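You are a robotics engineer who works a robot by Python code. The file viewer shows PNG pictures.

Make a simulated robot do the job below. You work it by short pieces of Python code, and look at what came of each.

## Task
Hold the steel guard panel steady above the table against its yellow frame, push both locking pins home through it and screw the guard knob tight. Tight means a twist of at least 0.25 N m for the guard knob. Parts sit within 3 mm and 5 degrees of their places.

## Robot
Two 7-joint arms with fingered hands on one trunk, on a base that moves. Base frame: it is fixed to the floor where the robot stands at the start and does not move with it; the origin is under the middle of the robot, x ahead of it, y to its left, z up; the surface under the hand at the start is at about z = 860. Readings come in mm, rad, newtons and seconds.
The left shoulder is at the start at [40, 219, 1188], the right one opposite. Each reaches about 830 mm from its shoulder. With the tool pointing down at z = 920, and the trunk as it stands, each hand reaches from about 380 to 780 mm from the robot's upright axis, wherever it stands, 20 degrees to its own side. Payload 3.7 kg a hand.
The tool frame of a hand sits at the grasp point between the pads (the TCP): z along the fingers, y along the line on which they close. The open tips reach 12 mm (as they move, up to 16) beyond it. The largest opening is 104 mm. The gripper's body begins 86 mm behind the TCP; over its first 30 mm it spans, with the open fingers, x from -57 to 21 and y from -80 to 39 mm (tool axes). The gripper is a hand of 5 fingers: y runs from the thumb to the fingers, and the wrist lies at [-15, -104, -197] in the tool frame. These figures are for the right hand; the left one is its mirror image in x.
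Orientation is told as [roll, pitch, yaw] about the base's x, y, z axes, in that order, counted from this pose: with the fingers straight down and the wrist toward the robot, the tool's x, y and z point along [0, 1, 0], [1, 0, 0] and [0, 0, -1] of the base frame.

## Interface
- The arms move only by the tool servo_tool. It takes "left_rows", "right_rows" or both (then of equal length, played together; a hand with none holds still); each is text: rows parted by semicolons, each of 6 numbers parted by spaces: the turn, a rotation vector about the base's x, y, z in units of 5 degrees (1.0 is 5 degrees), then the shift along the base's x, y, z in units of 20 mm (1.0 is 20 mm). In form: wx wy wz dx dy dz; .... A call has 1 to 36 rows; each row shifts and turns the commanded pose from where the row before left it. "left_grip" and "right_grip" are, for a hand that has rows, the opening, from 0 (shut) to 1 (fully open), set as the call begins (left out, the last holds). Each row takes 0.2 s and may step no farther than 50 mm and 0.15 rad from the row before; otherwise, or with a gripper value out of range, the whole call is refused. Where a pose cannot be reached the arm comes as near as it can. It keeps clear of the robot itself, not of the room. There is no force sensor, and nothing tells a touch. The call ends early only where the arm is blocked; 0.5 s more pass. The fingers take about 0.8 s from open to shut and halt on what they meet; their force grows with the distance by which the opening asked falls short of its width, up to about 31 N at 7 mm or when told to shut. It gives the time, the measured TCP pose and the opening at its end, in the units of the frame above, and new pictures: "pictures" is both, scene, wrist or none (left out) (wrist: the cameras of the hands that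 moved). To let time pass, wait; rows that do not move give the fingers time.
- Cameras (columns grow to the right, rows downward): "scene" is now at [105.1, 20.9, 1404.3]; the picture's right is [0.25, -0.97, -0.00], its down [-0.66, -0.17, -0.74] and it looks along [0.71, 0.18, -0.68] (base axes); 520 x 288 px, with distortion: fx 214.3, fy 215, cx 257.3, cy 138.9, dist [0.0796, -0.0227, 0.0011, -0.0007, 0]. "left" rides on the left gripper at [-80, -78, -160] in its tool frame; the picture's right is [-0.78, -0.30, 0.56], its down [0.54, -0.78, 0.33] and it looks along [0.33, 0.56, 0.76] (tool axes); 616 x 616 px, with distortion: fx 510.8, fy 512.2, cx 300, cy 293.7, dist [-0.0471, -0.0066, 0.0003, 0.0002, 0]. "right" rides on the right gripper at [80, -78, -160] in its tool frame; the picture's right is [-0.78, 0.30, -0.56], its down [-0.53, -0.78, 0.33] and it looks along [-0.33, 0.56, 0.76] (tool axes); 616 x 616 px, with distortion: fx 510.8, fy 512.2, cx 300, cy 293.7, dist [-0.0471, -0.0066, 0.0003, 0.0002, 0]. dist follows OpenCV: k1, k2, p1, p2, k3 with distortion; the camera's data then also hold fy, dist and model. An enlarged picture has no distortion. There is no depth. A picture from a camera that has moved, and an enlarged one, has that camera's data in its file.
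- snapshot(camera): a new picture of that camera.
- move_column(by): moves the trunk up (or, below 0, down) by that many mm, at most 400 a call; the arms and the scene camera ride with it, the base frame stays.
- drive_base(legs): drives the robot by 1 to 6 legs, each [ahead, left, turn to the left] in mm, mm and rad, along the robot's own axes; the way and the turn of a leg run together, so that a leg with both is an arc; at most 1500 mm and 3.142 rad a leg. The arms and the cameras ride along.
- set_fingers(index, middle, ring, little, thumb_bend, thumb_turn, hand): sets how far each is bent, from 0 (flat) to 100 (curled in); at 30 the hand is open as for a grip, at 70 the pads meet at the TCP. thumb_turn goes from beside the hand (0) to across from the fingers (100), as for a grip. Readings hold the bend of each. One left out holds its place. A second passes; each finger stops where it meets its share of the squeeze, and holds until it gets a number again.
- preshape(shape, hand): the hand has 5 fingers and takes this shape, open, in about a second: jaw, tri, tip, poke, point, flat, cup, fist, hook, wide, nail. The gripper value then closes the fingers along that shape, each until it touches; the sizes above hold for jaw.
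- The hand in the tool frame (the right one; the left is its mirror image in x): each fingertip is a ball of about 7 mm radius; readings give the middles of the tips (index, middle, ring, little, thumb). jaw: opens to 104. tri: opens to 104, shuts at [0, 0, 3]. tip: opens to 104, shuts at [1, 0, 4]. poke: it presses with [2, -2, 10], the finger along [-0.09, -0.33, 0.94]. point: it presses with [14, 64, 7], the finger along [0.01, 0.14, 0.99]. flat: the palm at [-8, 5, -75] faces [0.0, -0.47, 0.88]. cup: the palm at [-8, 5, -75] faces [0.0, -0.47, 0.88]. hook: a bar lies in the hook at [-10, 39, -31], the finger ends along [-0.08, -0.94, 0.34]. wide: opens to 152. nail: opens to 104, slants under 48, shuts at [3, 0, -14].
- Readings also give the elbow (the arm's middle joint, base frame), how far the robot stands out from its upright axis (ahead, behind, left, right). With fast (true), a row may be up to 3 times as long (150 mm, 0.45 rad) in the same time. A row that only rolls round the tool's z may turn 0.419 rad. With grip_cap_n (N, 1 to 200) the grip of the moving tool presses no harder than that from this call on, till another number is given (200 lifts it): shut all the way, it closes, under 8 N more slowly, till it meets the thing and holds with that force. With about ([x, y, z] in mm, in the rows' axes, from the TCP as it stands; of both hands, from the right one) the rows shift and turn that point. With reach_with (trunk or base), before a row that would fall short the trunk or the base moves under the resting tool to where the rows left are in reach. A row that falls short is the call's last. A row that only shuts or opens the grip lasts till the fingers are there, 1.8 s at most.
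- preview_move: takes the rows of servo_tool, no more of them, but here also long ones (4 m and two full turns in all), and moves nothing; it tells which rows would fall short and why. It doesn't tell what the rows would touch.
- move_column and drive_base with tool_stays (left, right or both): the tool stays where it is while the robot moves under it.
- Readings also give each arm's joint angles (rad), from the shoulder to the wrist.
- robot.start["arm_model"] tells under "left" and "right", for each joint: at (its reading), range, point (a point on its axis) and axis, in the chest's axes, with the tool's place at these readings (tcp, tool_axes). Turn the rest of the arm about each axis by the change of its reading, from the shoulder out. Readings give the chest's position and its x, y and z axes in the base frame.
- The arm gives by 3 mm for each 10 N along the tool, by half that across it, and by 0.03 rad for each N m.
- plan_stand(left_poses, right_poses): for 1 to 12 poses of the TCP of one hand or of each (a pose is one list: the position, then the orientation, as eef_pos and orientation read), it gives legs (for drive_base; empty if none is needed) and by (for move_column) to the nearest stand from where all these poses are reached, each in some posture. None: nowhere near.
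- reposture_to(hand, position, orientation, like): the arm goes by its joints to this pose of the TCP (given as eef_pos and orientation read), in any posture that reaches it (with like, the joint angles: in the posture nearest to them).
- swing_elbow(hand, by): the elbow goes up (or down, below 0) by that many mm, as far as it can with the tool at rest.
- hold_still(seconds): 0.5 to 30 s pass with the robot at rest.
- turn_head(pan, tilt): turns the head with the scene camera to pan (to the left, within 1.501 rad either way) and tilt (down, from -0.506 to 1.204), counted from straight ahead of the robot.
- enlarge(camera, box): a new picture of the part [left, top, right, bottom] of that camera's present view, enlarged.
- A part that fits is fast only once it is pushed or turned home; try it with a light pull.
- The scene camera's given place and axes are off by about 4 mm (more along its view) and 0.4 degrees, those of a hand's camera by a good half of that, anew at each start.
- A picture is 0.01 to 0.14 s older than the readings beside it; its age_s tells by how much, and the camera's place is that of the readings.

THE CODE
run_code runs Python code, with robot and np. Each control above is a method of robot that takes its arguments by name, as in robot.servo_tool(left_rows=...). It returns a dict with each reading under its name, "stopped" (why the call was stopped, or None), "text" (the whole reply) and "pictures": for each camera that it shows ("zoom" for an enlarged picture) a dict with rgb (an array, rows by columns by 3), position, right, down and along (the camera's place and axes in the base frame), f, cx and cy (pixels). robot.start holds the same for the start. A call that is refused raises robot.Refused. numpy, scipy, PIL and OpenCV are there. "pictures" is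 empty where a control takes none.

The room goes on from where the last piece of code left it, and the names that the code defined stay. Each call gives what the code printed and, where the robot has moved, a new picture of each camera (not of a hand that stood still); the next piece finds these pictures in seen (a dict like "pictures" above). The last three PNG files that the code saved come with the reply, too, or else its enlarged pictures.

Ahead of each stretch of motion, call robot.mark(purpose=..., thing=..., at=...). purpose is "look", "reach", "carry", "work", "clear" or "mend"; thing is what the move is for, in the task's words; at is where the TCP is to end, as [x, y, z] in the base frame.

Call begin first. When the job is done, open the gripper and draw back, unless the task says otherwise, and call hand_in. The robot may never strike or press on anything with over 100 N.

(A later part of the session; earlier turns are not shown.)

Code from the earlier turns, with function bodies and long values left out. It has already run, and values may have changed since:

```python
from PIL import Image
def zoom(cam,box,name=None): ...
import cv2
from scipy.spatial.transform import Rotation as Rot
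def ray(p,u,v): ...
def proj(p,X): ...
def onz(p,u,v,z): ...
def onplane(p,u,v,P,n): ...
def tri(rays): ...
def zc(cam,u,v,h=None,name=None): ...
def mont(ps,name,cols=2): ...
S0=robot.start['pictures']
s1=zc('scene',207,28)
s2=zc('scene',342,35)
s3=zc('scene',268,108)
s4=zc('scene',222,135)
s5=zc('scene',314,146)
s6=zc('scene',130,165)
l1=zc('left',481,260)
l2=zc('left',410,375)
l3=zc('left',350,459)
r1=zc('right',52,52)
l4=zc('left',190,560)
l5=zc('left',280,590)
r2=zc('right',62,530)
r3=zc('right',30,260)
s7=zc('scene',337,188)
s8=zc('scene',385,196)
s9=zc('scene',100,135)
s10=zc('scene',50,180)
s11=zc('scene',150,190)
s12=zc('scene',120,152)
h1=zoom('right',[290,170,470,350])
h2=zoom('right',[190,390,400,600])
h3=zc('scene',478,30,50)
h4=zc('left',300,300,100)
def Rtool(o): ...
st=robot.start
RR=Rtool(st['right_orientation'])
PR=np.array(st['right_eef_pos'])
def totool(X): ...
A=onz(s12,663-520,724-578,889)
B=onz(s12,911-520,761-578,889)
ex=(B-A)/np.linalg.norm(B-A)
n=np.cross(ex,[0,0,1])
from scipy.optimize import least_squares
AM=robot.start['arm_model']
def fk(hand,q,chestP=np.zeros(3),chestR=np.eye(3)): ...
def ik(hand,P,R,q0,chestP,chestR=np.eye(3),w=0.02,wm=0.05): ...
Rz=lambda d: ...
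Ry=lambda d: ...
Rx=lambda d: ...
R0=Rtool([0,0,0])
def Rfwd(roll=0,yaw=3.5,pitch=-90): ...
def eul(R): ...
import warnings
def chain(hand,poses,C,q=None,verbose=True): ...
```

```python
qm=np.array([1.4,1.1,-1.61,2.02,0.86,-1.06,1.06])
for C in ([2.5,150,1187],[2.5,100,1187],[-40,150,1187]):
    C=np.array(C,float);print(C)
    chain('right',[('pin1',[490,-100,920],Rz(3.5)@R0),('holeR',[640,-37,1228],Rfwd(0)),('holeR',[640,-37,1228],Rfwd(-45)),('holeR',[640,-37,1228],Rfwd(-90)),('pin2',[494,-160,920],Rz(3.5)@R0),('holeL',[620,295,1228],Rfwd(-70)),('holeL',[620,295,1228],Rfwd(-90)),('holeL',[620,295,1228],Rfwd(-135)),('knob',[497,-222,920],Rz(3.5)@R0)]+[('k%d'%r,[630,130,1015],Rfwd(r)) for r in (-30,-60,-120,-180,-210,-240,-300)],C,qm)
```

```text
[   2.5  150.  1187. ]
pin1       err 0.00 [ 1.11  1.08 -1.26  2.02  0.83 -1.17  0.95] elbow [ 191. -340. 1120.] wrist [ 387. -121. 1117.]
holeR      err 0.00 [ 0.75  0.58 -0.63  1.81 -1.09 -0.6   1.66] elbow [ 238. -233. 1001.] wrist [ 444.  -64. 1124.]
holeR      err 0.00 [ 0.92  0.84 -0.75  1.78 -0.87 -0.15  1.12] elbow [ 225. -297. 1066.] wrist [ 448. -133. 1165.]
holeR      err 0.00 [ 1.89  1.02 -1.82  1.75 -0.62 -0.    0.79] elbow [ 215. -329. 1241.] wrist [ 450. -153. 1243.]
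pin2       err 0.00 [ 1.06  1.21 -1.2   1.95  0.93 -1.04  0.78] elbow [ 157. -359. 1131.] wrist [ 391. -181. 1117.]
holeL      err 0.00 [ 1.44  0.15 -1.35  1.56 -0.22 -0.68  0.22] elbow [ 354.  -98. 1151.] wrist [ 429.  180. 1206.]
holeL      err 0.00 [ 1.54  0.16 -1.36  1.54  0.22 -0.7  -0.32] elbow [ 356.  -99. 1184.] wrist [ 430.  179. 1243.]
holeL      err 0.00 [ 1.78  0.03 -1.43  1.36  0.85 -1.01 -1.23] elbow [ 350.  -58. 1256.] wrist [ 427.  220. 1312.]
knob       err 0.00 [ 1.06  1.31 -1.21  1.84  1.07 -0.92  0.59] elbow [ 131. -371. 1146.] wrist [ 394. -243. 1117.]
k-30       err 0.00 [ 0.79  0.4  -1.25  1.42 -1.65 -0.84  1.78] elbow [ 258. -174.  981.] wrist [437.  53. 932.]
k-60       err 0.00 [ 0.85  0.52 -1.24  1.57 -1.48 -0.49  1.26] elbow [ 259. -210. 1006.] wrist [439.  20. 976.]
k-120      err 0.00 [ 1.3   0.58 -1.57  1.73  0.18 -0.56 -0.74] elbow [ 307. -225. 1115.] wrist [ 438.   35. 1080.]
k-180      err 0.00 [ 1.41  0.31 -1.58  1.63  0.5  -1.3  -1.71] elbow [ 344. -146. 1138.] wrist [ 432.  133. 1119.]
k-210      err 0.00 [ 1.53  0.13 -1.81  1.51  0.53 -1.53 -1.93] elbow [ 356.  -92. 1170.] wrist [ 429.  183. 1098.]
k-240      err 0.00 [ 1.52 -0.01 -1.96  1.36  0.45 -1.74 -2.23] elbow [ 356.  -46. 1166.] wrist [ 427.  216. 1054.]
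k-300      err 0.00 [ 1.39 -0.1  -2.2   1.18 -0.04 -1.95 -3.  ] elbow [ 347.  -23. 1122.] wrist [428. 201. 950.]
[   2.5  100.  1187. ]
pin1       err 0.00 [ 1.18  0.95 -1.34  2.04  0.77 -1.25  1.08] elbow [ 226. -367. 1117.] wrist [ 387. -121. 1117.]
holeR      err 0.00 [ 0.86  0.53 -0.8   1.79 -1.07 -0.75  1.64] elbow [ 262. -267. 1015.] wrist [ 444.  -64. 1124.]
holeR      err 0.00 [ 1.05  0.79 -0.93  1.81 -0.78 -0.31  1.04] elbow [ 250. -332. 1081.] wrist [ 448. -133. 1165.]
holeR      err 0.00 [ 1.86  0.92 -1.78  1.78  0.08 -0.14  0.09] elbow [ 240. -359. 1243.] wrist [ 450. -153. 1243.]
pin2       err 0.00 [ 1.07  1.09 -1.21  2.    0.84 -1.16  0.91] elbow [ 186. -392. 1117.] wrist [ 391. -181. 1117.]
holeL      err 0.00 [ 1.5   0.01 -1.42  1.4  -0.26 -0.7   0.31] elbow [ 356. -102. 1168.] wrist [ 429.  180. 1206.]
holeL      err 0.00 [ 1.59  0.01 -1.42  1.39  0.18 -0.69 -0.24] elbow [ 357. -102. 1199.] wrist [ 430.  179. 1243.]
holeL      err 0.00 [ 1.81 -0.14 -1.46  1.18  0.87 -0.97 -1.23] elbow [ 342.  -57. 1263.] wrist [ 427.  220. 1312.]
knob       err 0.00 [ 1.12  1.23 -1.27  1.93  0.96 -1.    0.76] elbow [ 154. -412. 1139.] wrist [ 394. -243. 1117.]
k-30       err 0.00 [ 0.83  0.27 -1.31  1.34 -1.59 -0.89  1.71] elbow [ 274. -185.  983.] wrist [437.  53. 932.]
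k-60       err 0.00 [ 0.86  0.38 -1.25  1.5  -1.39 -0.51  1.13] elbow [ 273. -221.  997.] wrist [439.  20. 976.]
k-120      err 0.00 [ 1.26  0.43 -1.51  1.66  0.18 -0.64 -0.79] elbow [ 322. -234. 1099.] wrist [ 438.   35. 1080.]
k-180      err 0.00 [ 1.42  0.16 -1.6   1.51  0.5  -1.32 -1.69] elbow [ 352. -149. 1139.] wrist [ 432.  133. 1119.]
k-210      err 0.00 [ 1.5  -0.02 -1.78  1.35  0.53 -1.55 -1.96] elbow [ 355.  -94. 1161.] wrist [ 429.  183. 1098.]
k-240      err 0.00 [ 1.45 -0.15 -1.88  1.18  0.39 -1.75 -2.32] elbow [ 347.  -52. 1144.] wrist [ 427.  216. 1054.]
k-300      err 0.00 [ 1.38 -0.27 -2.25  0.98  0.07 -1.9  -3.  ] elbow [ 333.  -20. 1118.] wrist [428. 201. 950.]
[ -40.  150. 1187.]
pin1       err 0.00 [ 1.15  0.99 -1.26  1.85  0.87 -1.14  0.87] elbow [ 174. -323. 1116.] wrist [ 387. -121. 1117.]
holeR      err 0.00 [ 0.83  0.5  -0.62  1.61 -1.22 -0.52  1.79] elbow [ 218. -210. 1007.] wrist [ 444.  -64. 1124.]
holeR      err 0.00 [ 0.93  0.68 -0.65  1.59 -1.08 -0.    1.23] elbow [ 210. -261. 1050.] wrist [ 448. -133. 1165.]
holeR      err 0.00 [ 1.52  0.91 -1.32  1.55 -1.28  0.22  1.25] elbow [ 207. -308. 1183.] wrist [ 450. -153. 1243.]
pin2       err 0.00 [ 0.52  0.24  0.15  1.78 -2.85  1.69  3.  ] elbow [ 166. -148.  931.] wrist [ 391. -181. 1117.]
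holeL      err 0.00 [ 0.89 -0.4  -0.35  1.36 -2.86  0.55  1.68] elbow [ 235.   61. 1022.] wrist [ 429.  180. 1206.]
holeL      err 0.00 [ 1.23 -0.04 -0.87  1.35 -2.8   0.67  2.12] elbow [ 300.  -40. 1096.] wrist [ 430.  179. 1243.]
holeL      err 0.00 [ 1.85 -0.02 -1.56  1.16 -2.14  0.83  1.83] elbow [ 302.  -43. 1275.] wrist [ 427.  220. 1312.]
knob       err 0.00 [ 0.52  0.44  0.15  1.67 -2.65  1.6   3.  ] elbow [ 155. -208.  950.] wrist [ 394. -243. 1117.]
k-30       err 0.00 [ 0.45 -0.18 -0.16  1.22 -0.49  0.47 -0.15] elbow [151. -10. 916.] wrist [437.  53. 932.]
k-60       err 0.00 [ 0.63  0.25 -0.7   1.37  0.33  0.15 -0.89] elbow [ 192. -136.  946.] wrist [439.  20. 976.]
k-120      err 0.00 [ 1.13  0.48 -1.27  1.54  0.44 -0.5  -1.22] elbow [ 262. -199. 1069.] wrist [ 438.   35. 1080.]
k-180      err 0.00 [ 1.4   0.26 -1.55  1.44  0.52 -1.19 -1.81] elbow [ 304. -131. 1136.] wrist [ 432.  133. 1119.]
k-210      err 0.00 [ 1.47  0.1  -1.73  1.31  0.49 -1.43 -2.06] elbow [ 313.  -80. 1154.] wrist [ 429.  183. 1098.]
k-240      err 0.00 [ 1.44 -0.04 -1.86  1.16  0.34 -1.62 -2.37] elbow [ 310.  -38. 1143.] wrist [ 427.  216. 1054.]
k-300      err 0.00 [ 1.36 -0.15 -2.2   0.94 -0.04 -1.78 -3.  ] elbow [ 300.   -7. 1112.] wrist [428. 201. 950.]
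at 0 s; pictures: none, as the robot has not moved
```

```python
OBS=[]
def camR(p):
    M=np.stack([p['right'],p['down'],p['along']],1); U,_,Vt=np.linalg.svd(M); return U@Vt
def addobs(name,cam,p,u,v,sig=1.0):
    o,d=ray(p,u,v); Rc=camR(p); c=Rc.T@d
    OBS.append(dict(name=name,cam=cam,P=np.array(p['position'],float),R=Rc,xy=c[:2]/c[2],sig=sig/p['f']))
def edgefit(p,u,v,r,chan=None,n=72,show=None,rin=0.4,rout=1.7,sign=1):
    im=p['rgb'].astype(float); g=im.mean(2) if chan is None else im@np.array(chan,float)
    from scipy.ndimage import map_coordinates,gaussian_filter
    g=gaussian_filter(g,0.8); pts=[]
    for a in np.linspace(0,2*np.pi,n,endpoint=False):
        rr=np.arange(r*rin,r*rout,0.25); s=map_coordinates(g,[v+rr*np.sin(a),u+rr*np.cos(a)],order=1,mode='nearest')
        ds=np.gradient(s)*sign if sign else abs(np.gradient(s)); k=np.argmax(ds); pts.append([u+rr[k]*np.cos(a),v+rr[k]*np.sin(a)])
    pts=np.array(pts,np.float32); keep=np.ones(len(pts),bool)
    for it in range(6):
        (cx,cy),(A,B),th=cv2.fitEllipse(pts[keep]); t=np.radians(th)
        d=pts-[cx,cy]; x=d@[np.cos(t),np.sin(t)]; y=d@[-np.sin(t),np.cos(t)]
        e=(np.sqrt((2*x/A)**2+(2*y/B)**2)-1)*(A+B)/4
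        keep=abs(e)<max(0.5,2*np.median(abs(e)))
    return np.array([cx,cy]),(round(A,1),round(B,1),round(th)),int(keep.sum())
for n,cam,p,u,v,r in [('fL','scene',s1,251,154,13),('fR','scene',s2,264,158.5,14),('fK','scene',s3,260,147.5,8),('fK','left',l1,310,310,18),('fR','right',r1,292,158,55),
   ('phR','scene',s4,50.5,172,8),('phR','left',l3,305,306.5,24),('phL','scene',s9,247,104.5,9),('phL','left',l4,217,336,20)]:
    print(n,cam,edgefit(p,u,v,r))
l6=zc('left',590,195); l7=zc('left',470,165); l8=zc('left',400,225); l9=zc('left',400,150)
mont([l6,l7,l8,l9],'a.png')
s13=zc('scene',272,112); s14=zc('scene',274,65); s15=zc('scene',380,110); s16=zc('scene',430,255)
mont([s13,s14,s15,s16],'b.png')
r4=zc('right',290,220); r5=zc('right',20,300);r6=zc('right',10,505)
mont([r4,r5,r6],'c.png')
```

```text
fL scene (array([250.57, 153.8 ]), (22.1, 28.2, 147), 71)
fR scene (array([263.64, 158.47]), (26.0, 32.1, 51), 61)
fK scene (array([259.4 , 147.16]), (13.0, 16.0, 104), 72)
fK left (array([309.89, 309.54]), (22.6, 52.5, 56), 58)
fR right (array([291.48, 157.66]), (84.3, 153.6, 135), 55)
phR scene (array([ 50.11, 172.26]), (11.3, 19.6, 76), 59)
phR left (array([306.58, 307.19]), (42.4, 53.2, 3), 66)
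phL scene (array([246.15, 104.69]), (9.4, 22.5, 72), 54)
phL left (array([217.56, 335.43]), (30.1, 48.7, 4), 46)
at 0 s; pictures: a.png, b.png, c.png
```

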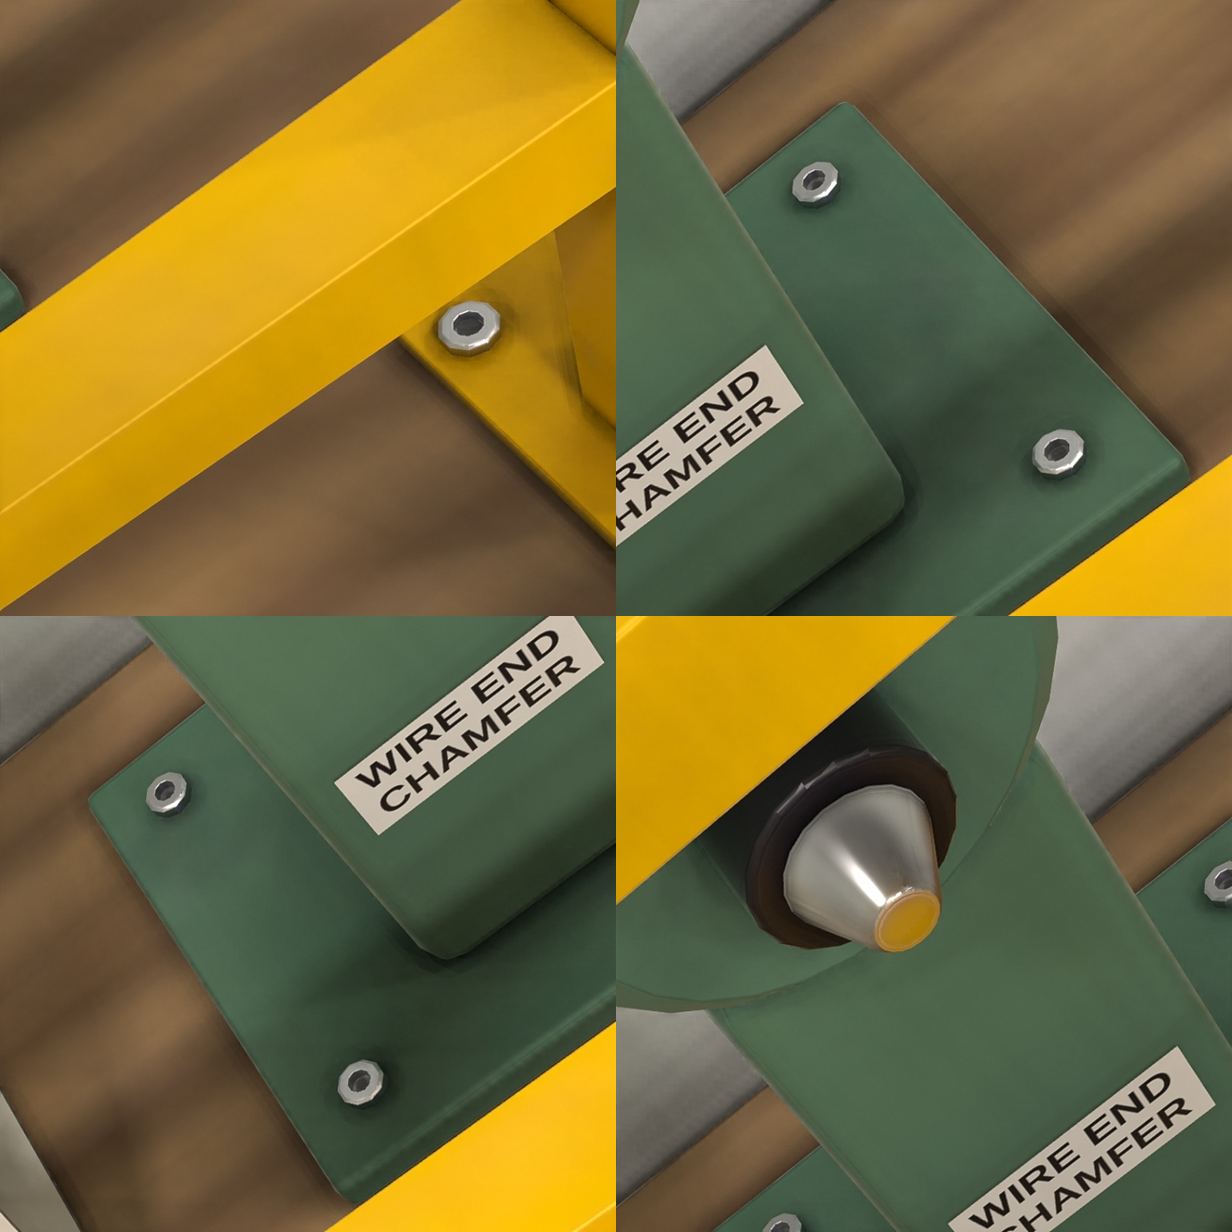

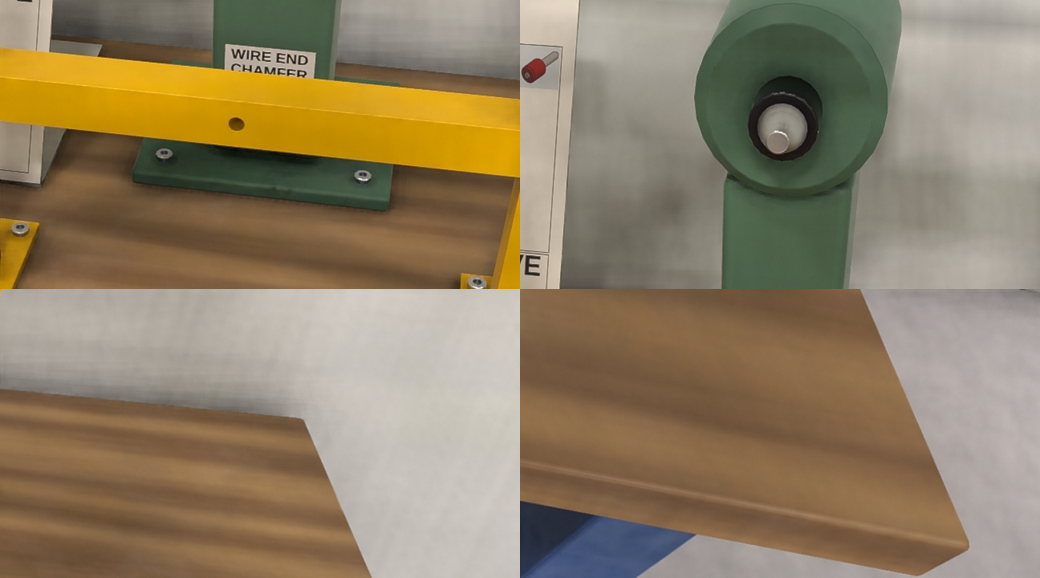

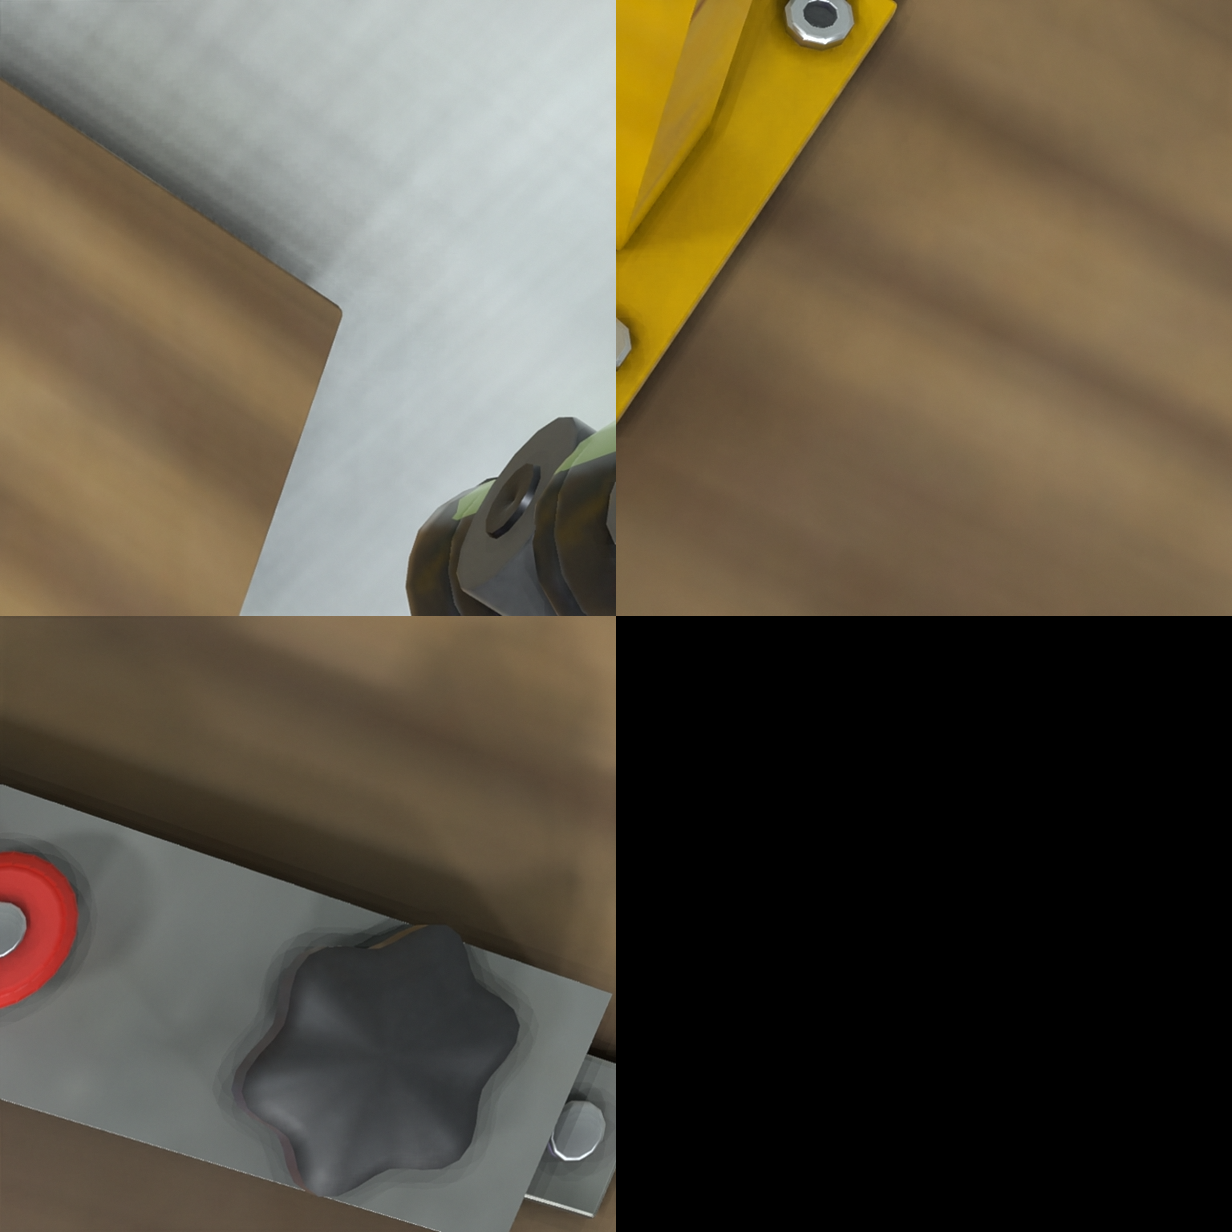

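```python
OBS.clear()
for a in [('fL','scene',s1,250.57,153.8,.5),('fR','scene',s2,263.64,158.47,.5),('fK','scene',s3,259.4,147.16,.5),('fK','left',l1,309.9,309.5,1),('fR','right',r1,291.5,157.7,2),
 ('phR','scene',s4,50.1,172,.7),('phR','left',l3,305.5,306.8,1),('phL','scene',s9,246.3,104.5,.7),('phL','left',l4,217,335.4,1),('phK','scene',s6,66.5,251,1),
 ('LFL','scene',s4,218,161,1),('LFL','left',l2,219.5,438,1.5),('LFR','scene',s4,280,169,1),('LFR','left',l2,367.5,344,1.5),('LBR','scene',s4,313,92,1),('LBR','left',l2,212.5,72,1.5),
 ('RBL','scene',s5,230.5,82,1),('RBL','left',l6,468,324,1.5),('RFL','scene',s5,228.5,166.5,1),('RFR','scene',s5,299,175.5,1),('RBR','right',r3,204.5,246,1.5),
 ('mFL','scene',s13,164,153.5,1),('mFL','left',l8,359,465,1.5),('mFR','scene',s13,362.5,175.5,1),('mFR','left',l7,441,451,1.5),
 ('cone','scene',s14,258.5,141.5,1),('cone','left',l9,293,305,1.5),
 ('pTR','scene',s4,108,144.5,1),('pTR','left',l3,342,132,1.5),('pTL','scene',s9,245,71,1),('pTL','left',l4,135,261,1.5),('pBL','scene',s10,117,159,1),('pBR','scene',s11,287,221,1),
 ('labTL','scene',s9,373,133,1),('labTL','left',l4,478,221,1.5),('labBL','scene',s9,331,177,1),('labBL','left',l4,518,388,1.5),
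 ('hBR','scene',s8,330,127,1.5),('hBR','right',r2,556,235,1.5),('hFR','scene',s8,352,205,1),('hFR','right',r2,447,491,1.5),('tabFR','scene',s8,365,236,1),('tabFR','right',r2,538,456,2),
 ('knob0','scene',s8,277,120,2.5),('knob0','right',r2,328,302,6),('pin2','scene',s7,411.5,136,1),('pin2','right',r6,0,312,4),
 ('tabBR','scene',s15,303,130,1.5),('tabBR','right',r4,342,311,3)]:
    addobs(*a)
LM={}; CAL={c:np.zeros(6) for c in ('scene','left','right')}
def corr(cam,P,R,cal=None):
    d=(cal or CAL)[cam]; return P+R@d[:3], R@Rot.from_rotvec(d[3:]).as_matrix()
def cp(cam,p):
    P,R=corr(cam,np.array(p['position'],float),camR(p)); q=dict(p); q.update(position=P,right=R[:,0],down=R[:,1],along=R[:,2]); return q
def cons(L):
    r=[]
    def same(ns,s=0.2):
        ns=[n for n in ns if n in L]
        for n in ns[1:]: r.append((L[n][2]-L[ns[0]][2])/s)
    same(['fL','fR']);same(['LFL','LFR','LBR','LBL','RBL','RFL','RFR','RBR'],.3);same(['mFL','mFR']);same(['phL','phR','phK','pTL','pTR','pBL','pBR','labTL','labBL'],.4);same(['hBR','hFR','hBL','hFL']);same(['pin1','pin2'])
    m=(L['fL']+L['fR'])/2; r.extend((L['fK']-m)[:2]/0.2)
    d=np.linalg.norm
    r.append((d(L['fL']-L['fR'])-d(L['phL']-L['phR']))/0.3); r.append((d(L['fL']-L['fK'])-d(L['phL']-L['phK']))/0.3); r.append((d(L['fR']-L['fK'])-d(L['phR']-L['phK']))/0.3)
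    e=(L['fL']-L['fR'])/d(L['fL']-L['fR']); n=np.cross(e,[0,0,1])
    r.append((L['LFL']-L['RFR'])@n/0.4); r.append((L['LFR']-L['RFL'])@n/0.4); r.append((L['LBR']-L['RBL'])@n/0.4); r.append((L['RBR']-L['RBL'])@n/0.4)
    r.append(((L['LFL']+L['RFR'])/2-m)@e/0.4); r.append(((L['LFR']+L['RFL'])/2-m)@e/0.4);r.append((L['RBR']-L['RFR'])@e/0.4)
    return r
def BA(verbose=True,ps=(0.3,0.0005)):
    global CAL
    names=sorted({o['name'] for o in OBS})
    for n in names:
        if n not in LM:
            rs=[(o['P'],o['R']@np.r_[o['xy'],1]/np.linalg.norm(np.r_[o['xy'],1])) for o in OBS if o['name']==n]
            if len(rs)>1: LM[n]=tri(rs)[0]
            else:
                o,d=rs[0]; z=1228 if n[0]=='f' else 885; LM[n]=o+d*(z-o[2])/d[2]
    cams=['scene','left','right']
    views=sorted({(o['cam'],)+tuple(o['P'].round(1)) for o in OBS}); vi=[views.index((o['cam'],)+tuple(o['P'].round(1))) for o in OBS]
    nl=len(names)
    def un(x): return {c:x[6*i:6*i+6]*[1,1,1,.002,.002,.002] for i,c in enumerate(cams)},{n:x[18+3*i:21+3*i] for i,n in enumerate(names)},x[18+3*nl:].reshape(-1,6)
    def f(x):
        cal,L,V=un(x); r=[]
        dv=[(cal[v[0]][:3]+V[k,:3]*ps[0],Rot.from_rotvec(cal[v[0]][3:]+V[k,3:]*ps[1]).as_matrix()) for k,v in enumerate(views)]
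        for o,k in zip(OBS,vi):
            c=dv[k][1].T@(o['R'].T@(L[o['name']]-o['P'])-dv[k][0]); r.extend((c[:2]/c[2]-o['xy'])/o['sig'])
        for c in cams:
            s=1 if c=='scene' else 0.6
            r.extend(cal[c]/(s*np.array([2.3,2.3,4,.0045,.0045,.0045])))
        return np.r_[r,V.ravel(),cons(L)]
    x0=np.r_[np.concatenate([CAL[c]/[1,1,1,.002,.002,.002] for c in cams]),np.concatenate([LM[n] for n in names]),np.zeros(6*len(views))]
    s=least_squares(f,x0,loss='soft_l1',f_scale=2); cal,L,V=un(s.x); CAL=cal; LM.update(L)
    cov=np.linalg.pinv(s.jac.T@s.jac); sd=np.sqrt(np.diag(cov))
    if verbose:
        print('cost',s.cost)
        for c in cams: print(c,CAL[c][:3],np.degrees(CAL[c][3:]))
        for i,n in enumerate(names): print(n,L[n],sd[18+3*i:21+3*i])
        for i,o in enumerate(OBS):
            if np.abs(s.fun[2*i:2*i+2]).max()>2: print('  res',o['name'],o['cam'],s.fun[2*i:2*i+2])
    return dict(zip(views,V))
_=BA()
```

```text
cost 14.15139430075575
scene [-0.93  5.54 -4.81] [0.   0.01 0.09]
left [ 0.7  -3.5  -1.31] [ 0.07  0.02 -0.19]
right [-1.67 -1.03 -1.79] [0.02 0.07 0.06]
LBR [716.8  285.33 860.45] [3.48 2.88 5.98]
LFL [637.59 320.87 860.4 ] [2.89 3.09 5.98]
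LFR [640.06 280.42 860.39] [2.9  2.77 5.98]
RBL [735.88 -18.03 860.36] [3.67 1.61 5.98]
RBR [738.36 -57.53 860.41] [3.72 1.74 5.99]
RFL [659.22 -22.31 860.41] [3.13 1.54 5.98]
RFR [661.84 -62.58 860.41] [3.18 1.68 5.98]
cone [ 766.95  136.11 1105.67] [3.81 1.84 3.98]
fK [ 667.23  130.06 1004.19] [2.88 1.72 4.61]
fL [ 656.46  301.16 1226.23] [2.86 2.87 2.86]
fR [ 678.12  -41.1  1226.22] [3.   1.46 2.85]
hBR [ 518.57 -258.46  892.87] [2.14 2.89 5.59]
hFR [ 478.4  -261.01  892.86] [1.96 2.9  5.59]
knob0 [ 495.85 -224.03  918.41] [2.15 2.71 5.68]
labBL [523.29 651.85 874.78] [2.43 5.73 5.69]
labTL [563.57 654.56 874.69] [2.6  5.78 5.69]
mFL [815.28 210.25 866.31] [4.53 2.45 6.23]
mFR [823.75  68.69 866.32] [4.63 1.73 6.23]
pBL [314.44 758.77 874.71] [2.54 6.77 5.69]
pBR [339.49 367.41 874.71] [2.04 3.39 5.69]
pTL [595.71 777.13 874.68] [2.88 6.88 5.7 ]
pTR [620.   384.56 874.78] [2.72 3.53 5.7 ]
phK [356.72 565.72 874.78] [2.22 4.96 5.67]
phL [567.69 750.54 874.71] [2.69 6.57 5.68]
phR [588.83 408.2  874.67] [2.53 3.72 5.71]
pin2 [ 493.13 -164.11  921.73] [2.02 2.16 5.36]
tabBR [1020.03 -333.79  849.7 ] [8.24 4.32 7.63]
tabFR [ 488.42 -281.73  858.49] [2.05 3.12 5.94]
at 0 s; pictures: none, as the robot has not moved
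```

```python
C=np.array([2.5,0,1187.])
Pt=np.array([490,-250,1040.])
qt,e=ik('right',Pt,Rz(3.6)@R0,qm,C);print(qt,e)
q0=np.array(AM['right']['at'])
for s in np.linspace(0,1,11):
    p,R,pts=fk('right',q0+(qt-q0)*s,C)
    print(round(s,1),p.round(),'fing',(p+R@[0,66,10]).round(),'thumb',(p+R@[0,-66,10]).round(),'cam',(p+R@[80,-78,-160]).round(),'wrist',pts[5].round())
print(robot.preview_move(right_rows='0 0 0.7 -3.1 -2.1 -12')['text'])
```

```text
[ 1.6   1.11 -1.44  2.04  1.16 -1.3   0.91] 3.924476320554431e-05
0.0 [ 548. -208. 1283.] fing [ 615. -208. 1273.] thumb [ 483. -208. 1272.] cam [ 470. -128. 1442.] wrist [ 443. -223. 1480.]
0.1 [ 540. -119. 1281.] fing [ 605. -116. 1266.] thumb [ 474. -112. 1278.] cam [ 478. -130. 1466.] wrist [ 448. -229. 1452.]
0.2 [ 524.  -55. 1316.] fing [ 585.  -47. 1289.] thumb [ 460.  -45. 1333.] cam [ 497. -159. 1479.] wrist [ 449. -235. 1424.]
0.3 [ 520.  -31. 1369.] fing [ 571.  -11. 1330.] thumb [ 468.  -31. 1410.] cam [ 524. -203. 1461.] wrist [ 449. -241. 1398.]
0.4 [ 540.  -48. 1413.] fing [ 575.  -11. 1370.] thumb [ 508.  -69. 1468.] cam [ 545. -243. 1406.] wrist [ 446. -246. 1371.]
0.5 [ 578.  -93. 1423.] fing [ 598.  -38. 1390.] thumb [ 569. -139. 1471.] cam [ 544. -260. 1329.] wrist [ 441. -252. 1346.]
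0.6 [ 618. -147. 1387.] fing [ 631.  -83. 1376.] thumb [ 621. -210. 1407.] cam [ 516. -251. 1257.] wrist [ 433. -256. 1322.]
0.7 [ 638. -195. 1309.] fing [ 659. -133. 1322.] thumb [ 636. -260. 1297.] cam [ 472. -225. 1211.] wrist [ 424. -261. 1299.]
0.8 [ 624. -227. 1211.] fing [ 665. -179. 1234.] thumb [ 599. -279. 1177.] cam [ 431. -197. 1198.] wrist [ 413. -265. 1277.]
0.9 [ 572. -243. 1115.] fing [ 632. -217. 1129.] thumb [ 521. -272. 1083.] cam [ 410. -178. 1202.] wrist [ 401. -268. 1256.]
1.0 [ 490. -250. 1040.] fing [ 556. -246. 1030.] thumb [ 424. -254. 1030.] cam [ 407. -175. 1200.] wrist [ 387. -272. 1237.]
every row is in reach
right fingertips at the last pose, as now bent (base frame): [[546.0, -241.0, 1038.0], [548.0, -258.0, 1037.0], [550.0, -275.0, 1041.0], [548.0, -290.0, 1060.0], [430.0, -254.0, 1039.0]]
at 0 s; pictures: scene
```

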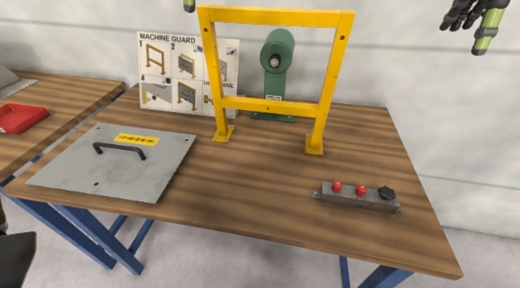

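```python
Pt=np.array([485,-270,1020.])
qt,e=ik('right',Pt,Rz(3.6)@R0,qm,C);print(qt)
robot.mark(purpose='reach',thing='locking pin',at=Pt.tolist())
r=robot.reposture_to(hand='right',position=Pt.tolist(),orientation=[0,0,0.063],like=qt.tolist())
print(r['text'])
```

```text
[ 1.53  1.17 -1.42  2.05  1.13 -1.24  0.87]
clock: 5.0
left_eef_pos: [480.6, 201.5, 1332.3]
left_orientation: [0.001, 0.003, 0.003]
left_opening: 103.6
left_shape: jaw
left_bend: [30.0, 30.0, 30.0, 30.0, 30.0, 97.0]
left_fingertips: [[-5.9, 57.5, 3.2], [11.4, 59.4, 3.9], [27.5, 60.4, -0.1], [42.7, 56.7, -19.0], [-0.5, -59.1, 1.5]]
left_joint angles: [2.175, 0.677, -1.267, 1.477, 1.51, -1.843, 0.787]
left_elbow: [251.6, 404.3, 1341.2]
right_eef_pos: [485.6, -270.6, 1020.4]
right_orientation: [0.001, 0.001, 0.061]
right_opening: 103.8
right_shape: jaw
right_bend: [30.0, 30.0, 30.0, 30.0, 30.0, 97.0]
right_fingertips: [[5.4, 58.5, 3.4], [-11.4, 59.4, 3.9], [-28.6, 58.5, -0.3], [-43.4, 56.2, -19.3], [0.4, -59.1, 2.2]]
right_joint angles: [1.473, 1.171, -1.349, 2.061, 1.117, -1.267, 0.869]
right_elbow: [180.3, -501.4, 1179.1]
trunk travel left (down, up): [-425.0, 46.0]
robot x, y, heading: [1.1, -2.4, 0.004]
stands out: [563.0, 325.0, 477.0, 574.0]
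chest position: [2.6, 0.1, 1188.5]
chest axes: [[1.0, 0.0, -0.002], [0.0, 1.0, 0.0005], [0.002, -0.0005, 1.0]]
head pan, tilt: [0.25, 0.742]
at 5 s; pictures: scene, right
```

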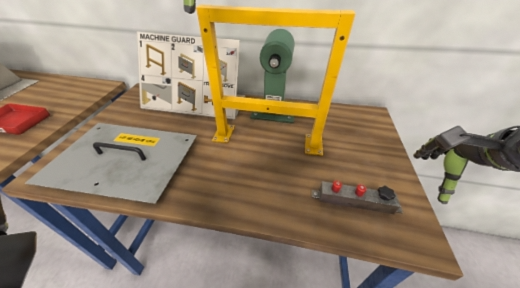

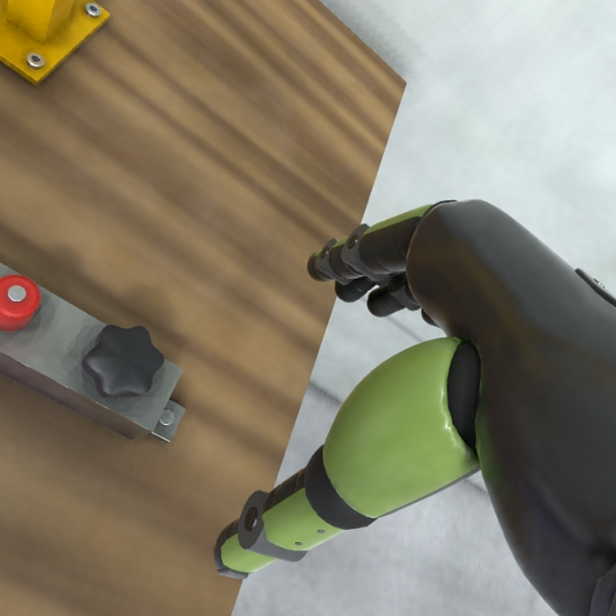

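```python
def camtool(cam,p):
    return np.array(p['position']),camR(p)
print(seen['right']['position'], seen['scene']['position'],seen['scene']['along'])
def mount(r,hand,p):
    R=Rtool(r[hand+'_orientation']);P=np.array(r[hand+'_eef_pos'])
    return R.T@(np.array(p['position'])-P), np.degrees(Rot.from_matrix(R.T@camR(p)).as_rotvec())
print(mount(robot.start,'right',S0['right']),mount(r,'right',seen['right']),mount(robot.start,'left',S0['left']))
a1=zc('right',55,45); a2=zc('right',40,305); a3=zc('right',140,385,60); a4=zc('right',400,90)
mont([a1,a2,a3,a4],'a.png')
b1=zc('scene',440,170,44)
mont([b1],'b.png',1)
RR=Rtool(r['right_orientation']); PR=np.array(r['right_eef_pos'])
for t in r['right_fingertips']:
    X=PR+RR@np.array(t); print(t,proj(cp('scene',b1),X),proj(b1,X))
```

```text
[ 401.7 -196.1 1180.8] [ 104.5   20.1 1405. ] [ 0.71  0.18 -0.68]
(array([  77.7 ,  -78.32, -158.44]), array([-38.58,  38.59, 143.61])) (array([  79.64,  -79.36, -160.24]), array([-38.5 ,  38.61, 143.62])) (array([ -77.82,  -79.21, -159.89]), array([ -38.55,  -38.65, -143.39]))
[5.4, 58.5, 3.4] [[138.    56.62]] [[144.81  73.03]]
[-11.4, 59.4, 3.9] [[182.36  61.59]] [[189.6   78.16]]
[-28.6, 58.5, -0.3] [[236.2   61.88]] [[244.04  78.7 ]]
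[-43.4, 56.2, -19.3] [[307.9   37.34]] [[316.74  54.53]]
[0.4, -59.1, 2.2] [[274.96 309.18]] [[284.2  331.59]]
at 5 s; pictures: a.png, b.png
```

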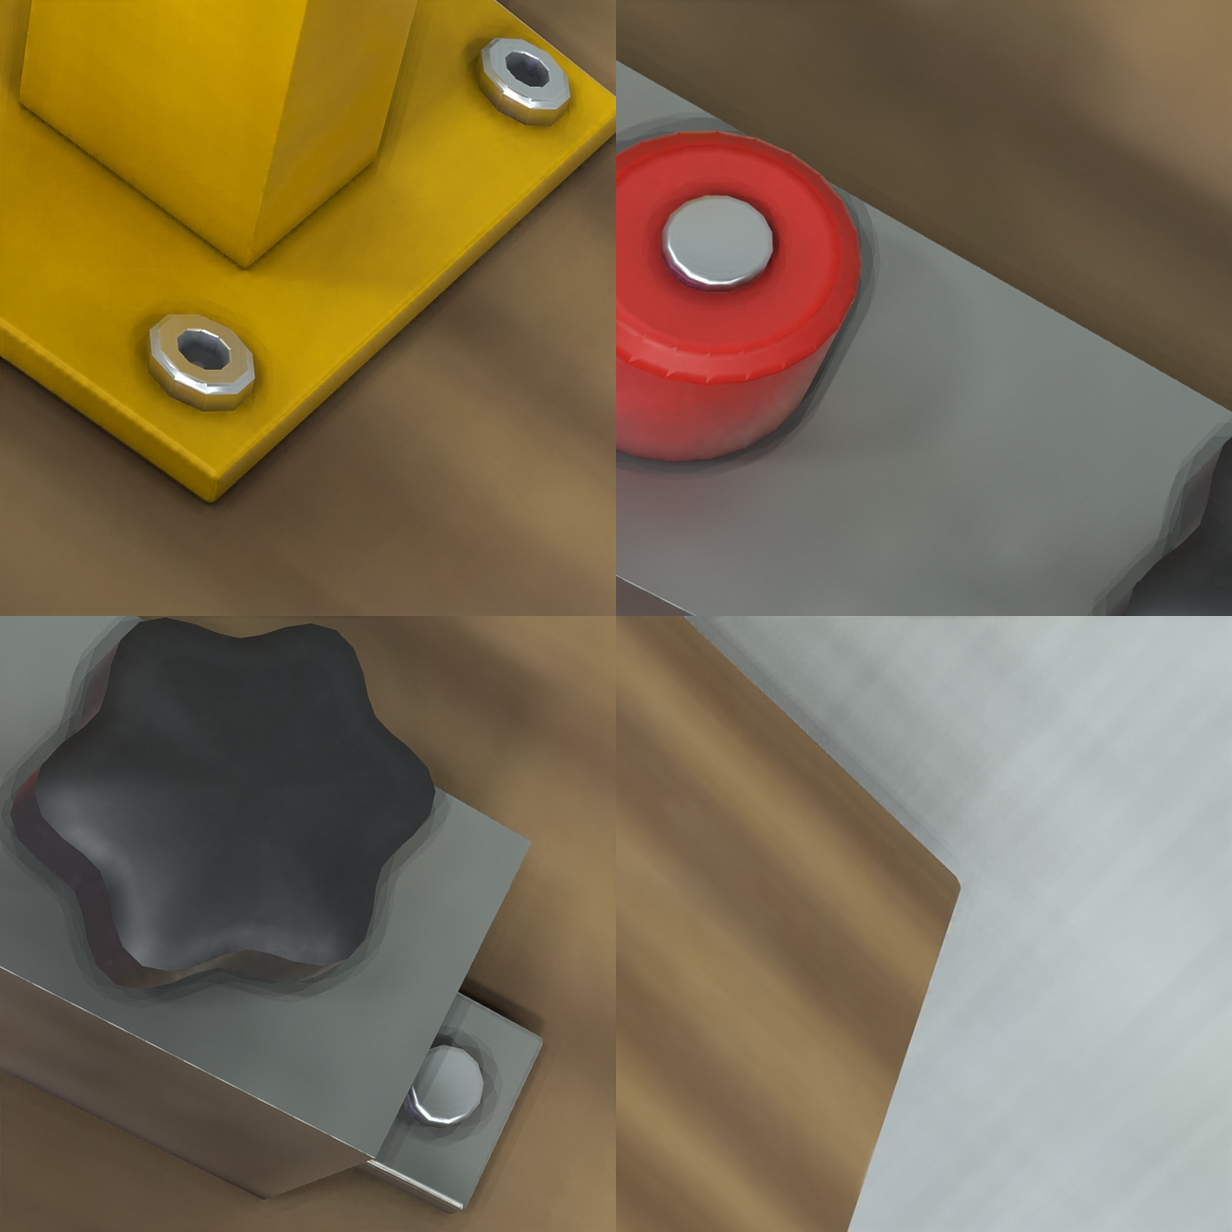

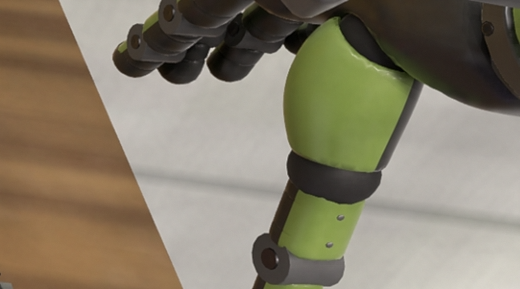

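```python
for a in [('RFR','right',a1,203,349,2),('RBR','right',a1,527,68,2),('pin2','right',a2,101.5,238,1.5),('hBR','right',a3,530,225,1.5),('hFR','right',a3,374,541,1.5),('tabFR','right',a3,464,592,3),('knob0','right',a3,236,180,6),('tabBR','right',a4,345,266,3),('pin1','scene',s7,270.3,116,1)]:
    addobs(*a)
robot.mark(purpose='reach',thing='guard panel',at=[480,320,1332])
r=robot.drive_base(legs=[[0,120,0]])
print(r['text'])
```

```text
clock: 6.9
left_eef_pos: [480.2, 324.1, 1332.6]
left_orientation: [-0.001, 0.003, 0.003]
left_opening: 103.6
left_shape: jaw
left_bend: [30.0, 30.0, 30.0, 30.0, 30.0, 97.0]
left_fingertips: [[-5.9, 57.5, 3.2], [11.4, 59.4, 3.9], [27.5, 60.4, -0.1], [42.7, 56.7, -19.0], [-0.5, -59.1, 1.5]]
left_joint angles: [2.173, 0.677, -1.267, 1.477, 1.51, -1.843, 0.787]
left_elbow: [250.4, 522.8, 1341.8]
right_eef_pos: [485.1, -148.9, 1020.3]
right_orientation: [-0.001, 0.001, 0.061]
right_opening: 103.8
right_shape: jaw
right_bend: [30.0, 30.0, 30.0, 30.0, 30.0, 97.0]
right_fingertips: [[5.4, 58.5, 3.4], [-11.4, 59.4, 3.9], [-28.6, 58.5, -0.3], [-43.4, 56.2, -19.3], [0.4, -59.1, 2.2]]
right_joint angles: [1.473, 1.169, -1.349, 2.061, 1.115, -1.269, 0.873]
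right_elbow: [183.9, -385.6, 1179.3]
trunk travel left (down, up): [-426.0, 46.0]
robot x, y, heading: [-2.7, 119.6, -0.003]
stands out: [562.0, 325.0, 479.0, 573.0]
chest position: [2.7, 121.2, 1188.7]
chest axes: [[1.0, 0.0003, -0.0021], [-0.0003, 1.0, -0.0004], [0.0021, 0.0004, 1.0]]
head pan, tilt: [0.25, 0.742]
at 7 s; pictures: scene, right, left
```

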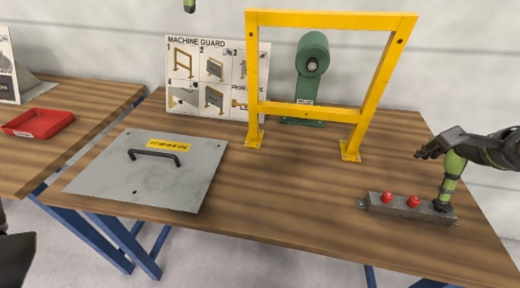

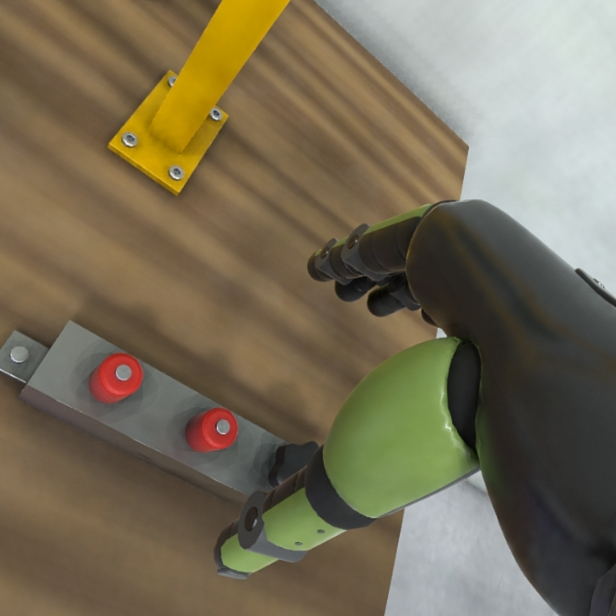

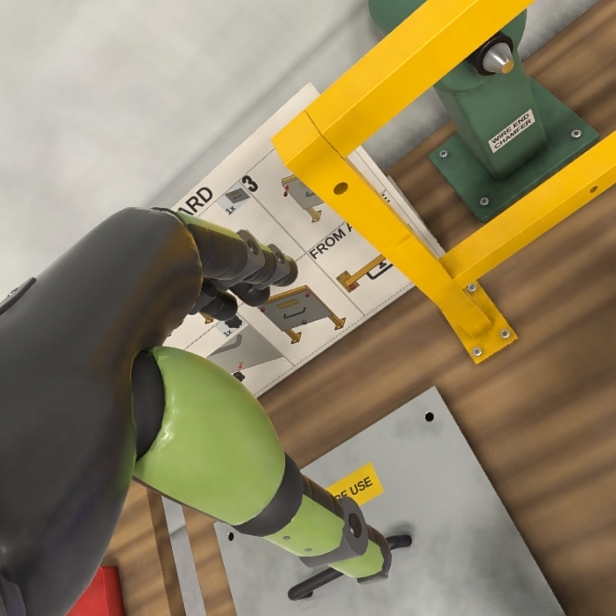

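```python
from PIL import ImageDraw
def zat(cam,X,h=None):
    p=robot.snapshot(camera=cam)['pictures'][cam]
    u,v=proj(cp(cam,p),X)[0]
    return zc(cam,u,v,h)
def crops(items,name,half=50,scale=3,cols=4):
    # items: (label,cam,p,(u,v)); shows crop centred on (u,v), cross at the centre, ticks each 10 px
    ims=[]
    for lab,cam,p,(u,v) in items:
        M=np.array([[scale,0,half*scale-u*scale],[0,scale,half*scale-v*scale]],float)
        im=Image.fromarray(cv2.warpAffine(p['rgb'],M,(2*half*scale,2*half*scale),flags=cv2.INTER_CUBIC)); d=ImageDraw.Draw(im); c=half*scale
        for a,b in (((c-14,c),(c-4,c)),((c+4,c),(c+14,c)),((c,c-14),(c,c-4)),((c,c+4),(c,c+14))): d.line([a,b],fill=(0,255,255))
        d.text((3,3),f'{lab} {cam} {u:.1f},{v:.1f}',fill=(255,0,255)); ims.append(np.array(im))
    mont(ims,name,cols)
def view(cam,names):
    out=[]
    for n in names:
        p=zat(cam,LM[n]); out.append((n,cam,p,tuple(proj(cp(cam,p),LM[n])[0])))
    return out
_=BA(False,(0.7,0.001))
V1=view('scene',['fL','fR','fK','phL','phR','phK','LFL','LFR','RFL','RFR','pin1','pin2','cone','pBL','pBR','pTR'])
crops(V1,'a.png',half=30,scale=5)
V2=view('left',['fL','fK','phL','phR','LFL','LFR','cone','mFL','mFR','pTR'])+view('right',['RFL','RFR','RBR','pin1','pin2','tabBR'])
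crops(V2,'b.png',half=75,scale=2)
z=zc('left',365,275);Image.fromarray(z['rgb']).save('c.png')
```

```text
at 7 s; pictures: a.png, b.png, c.png
```

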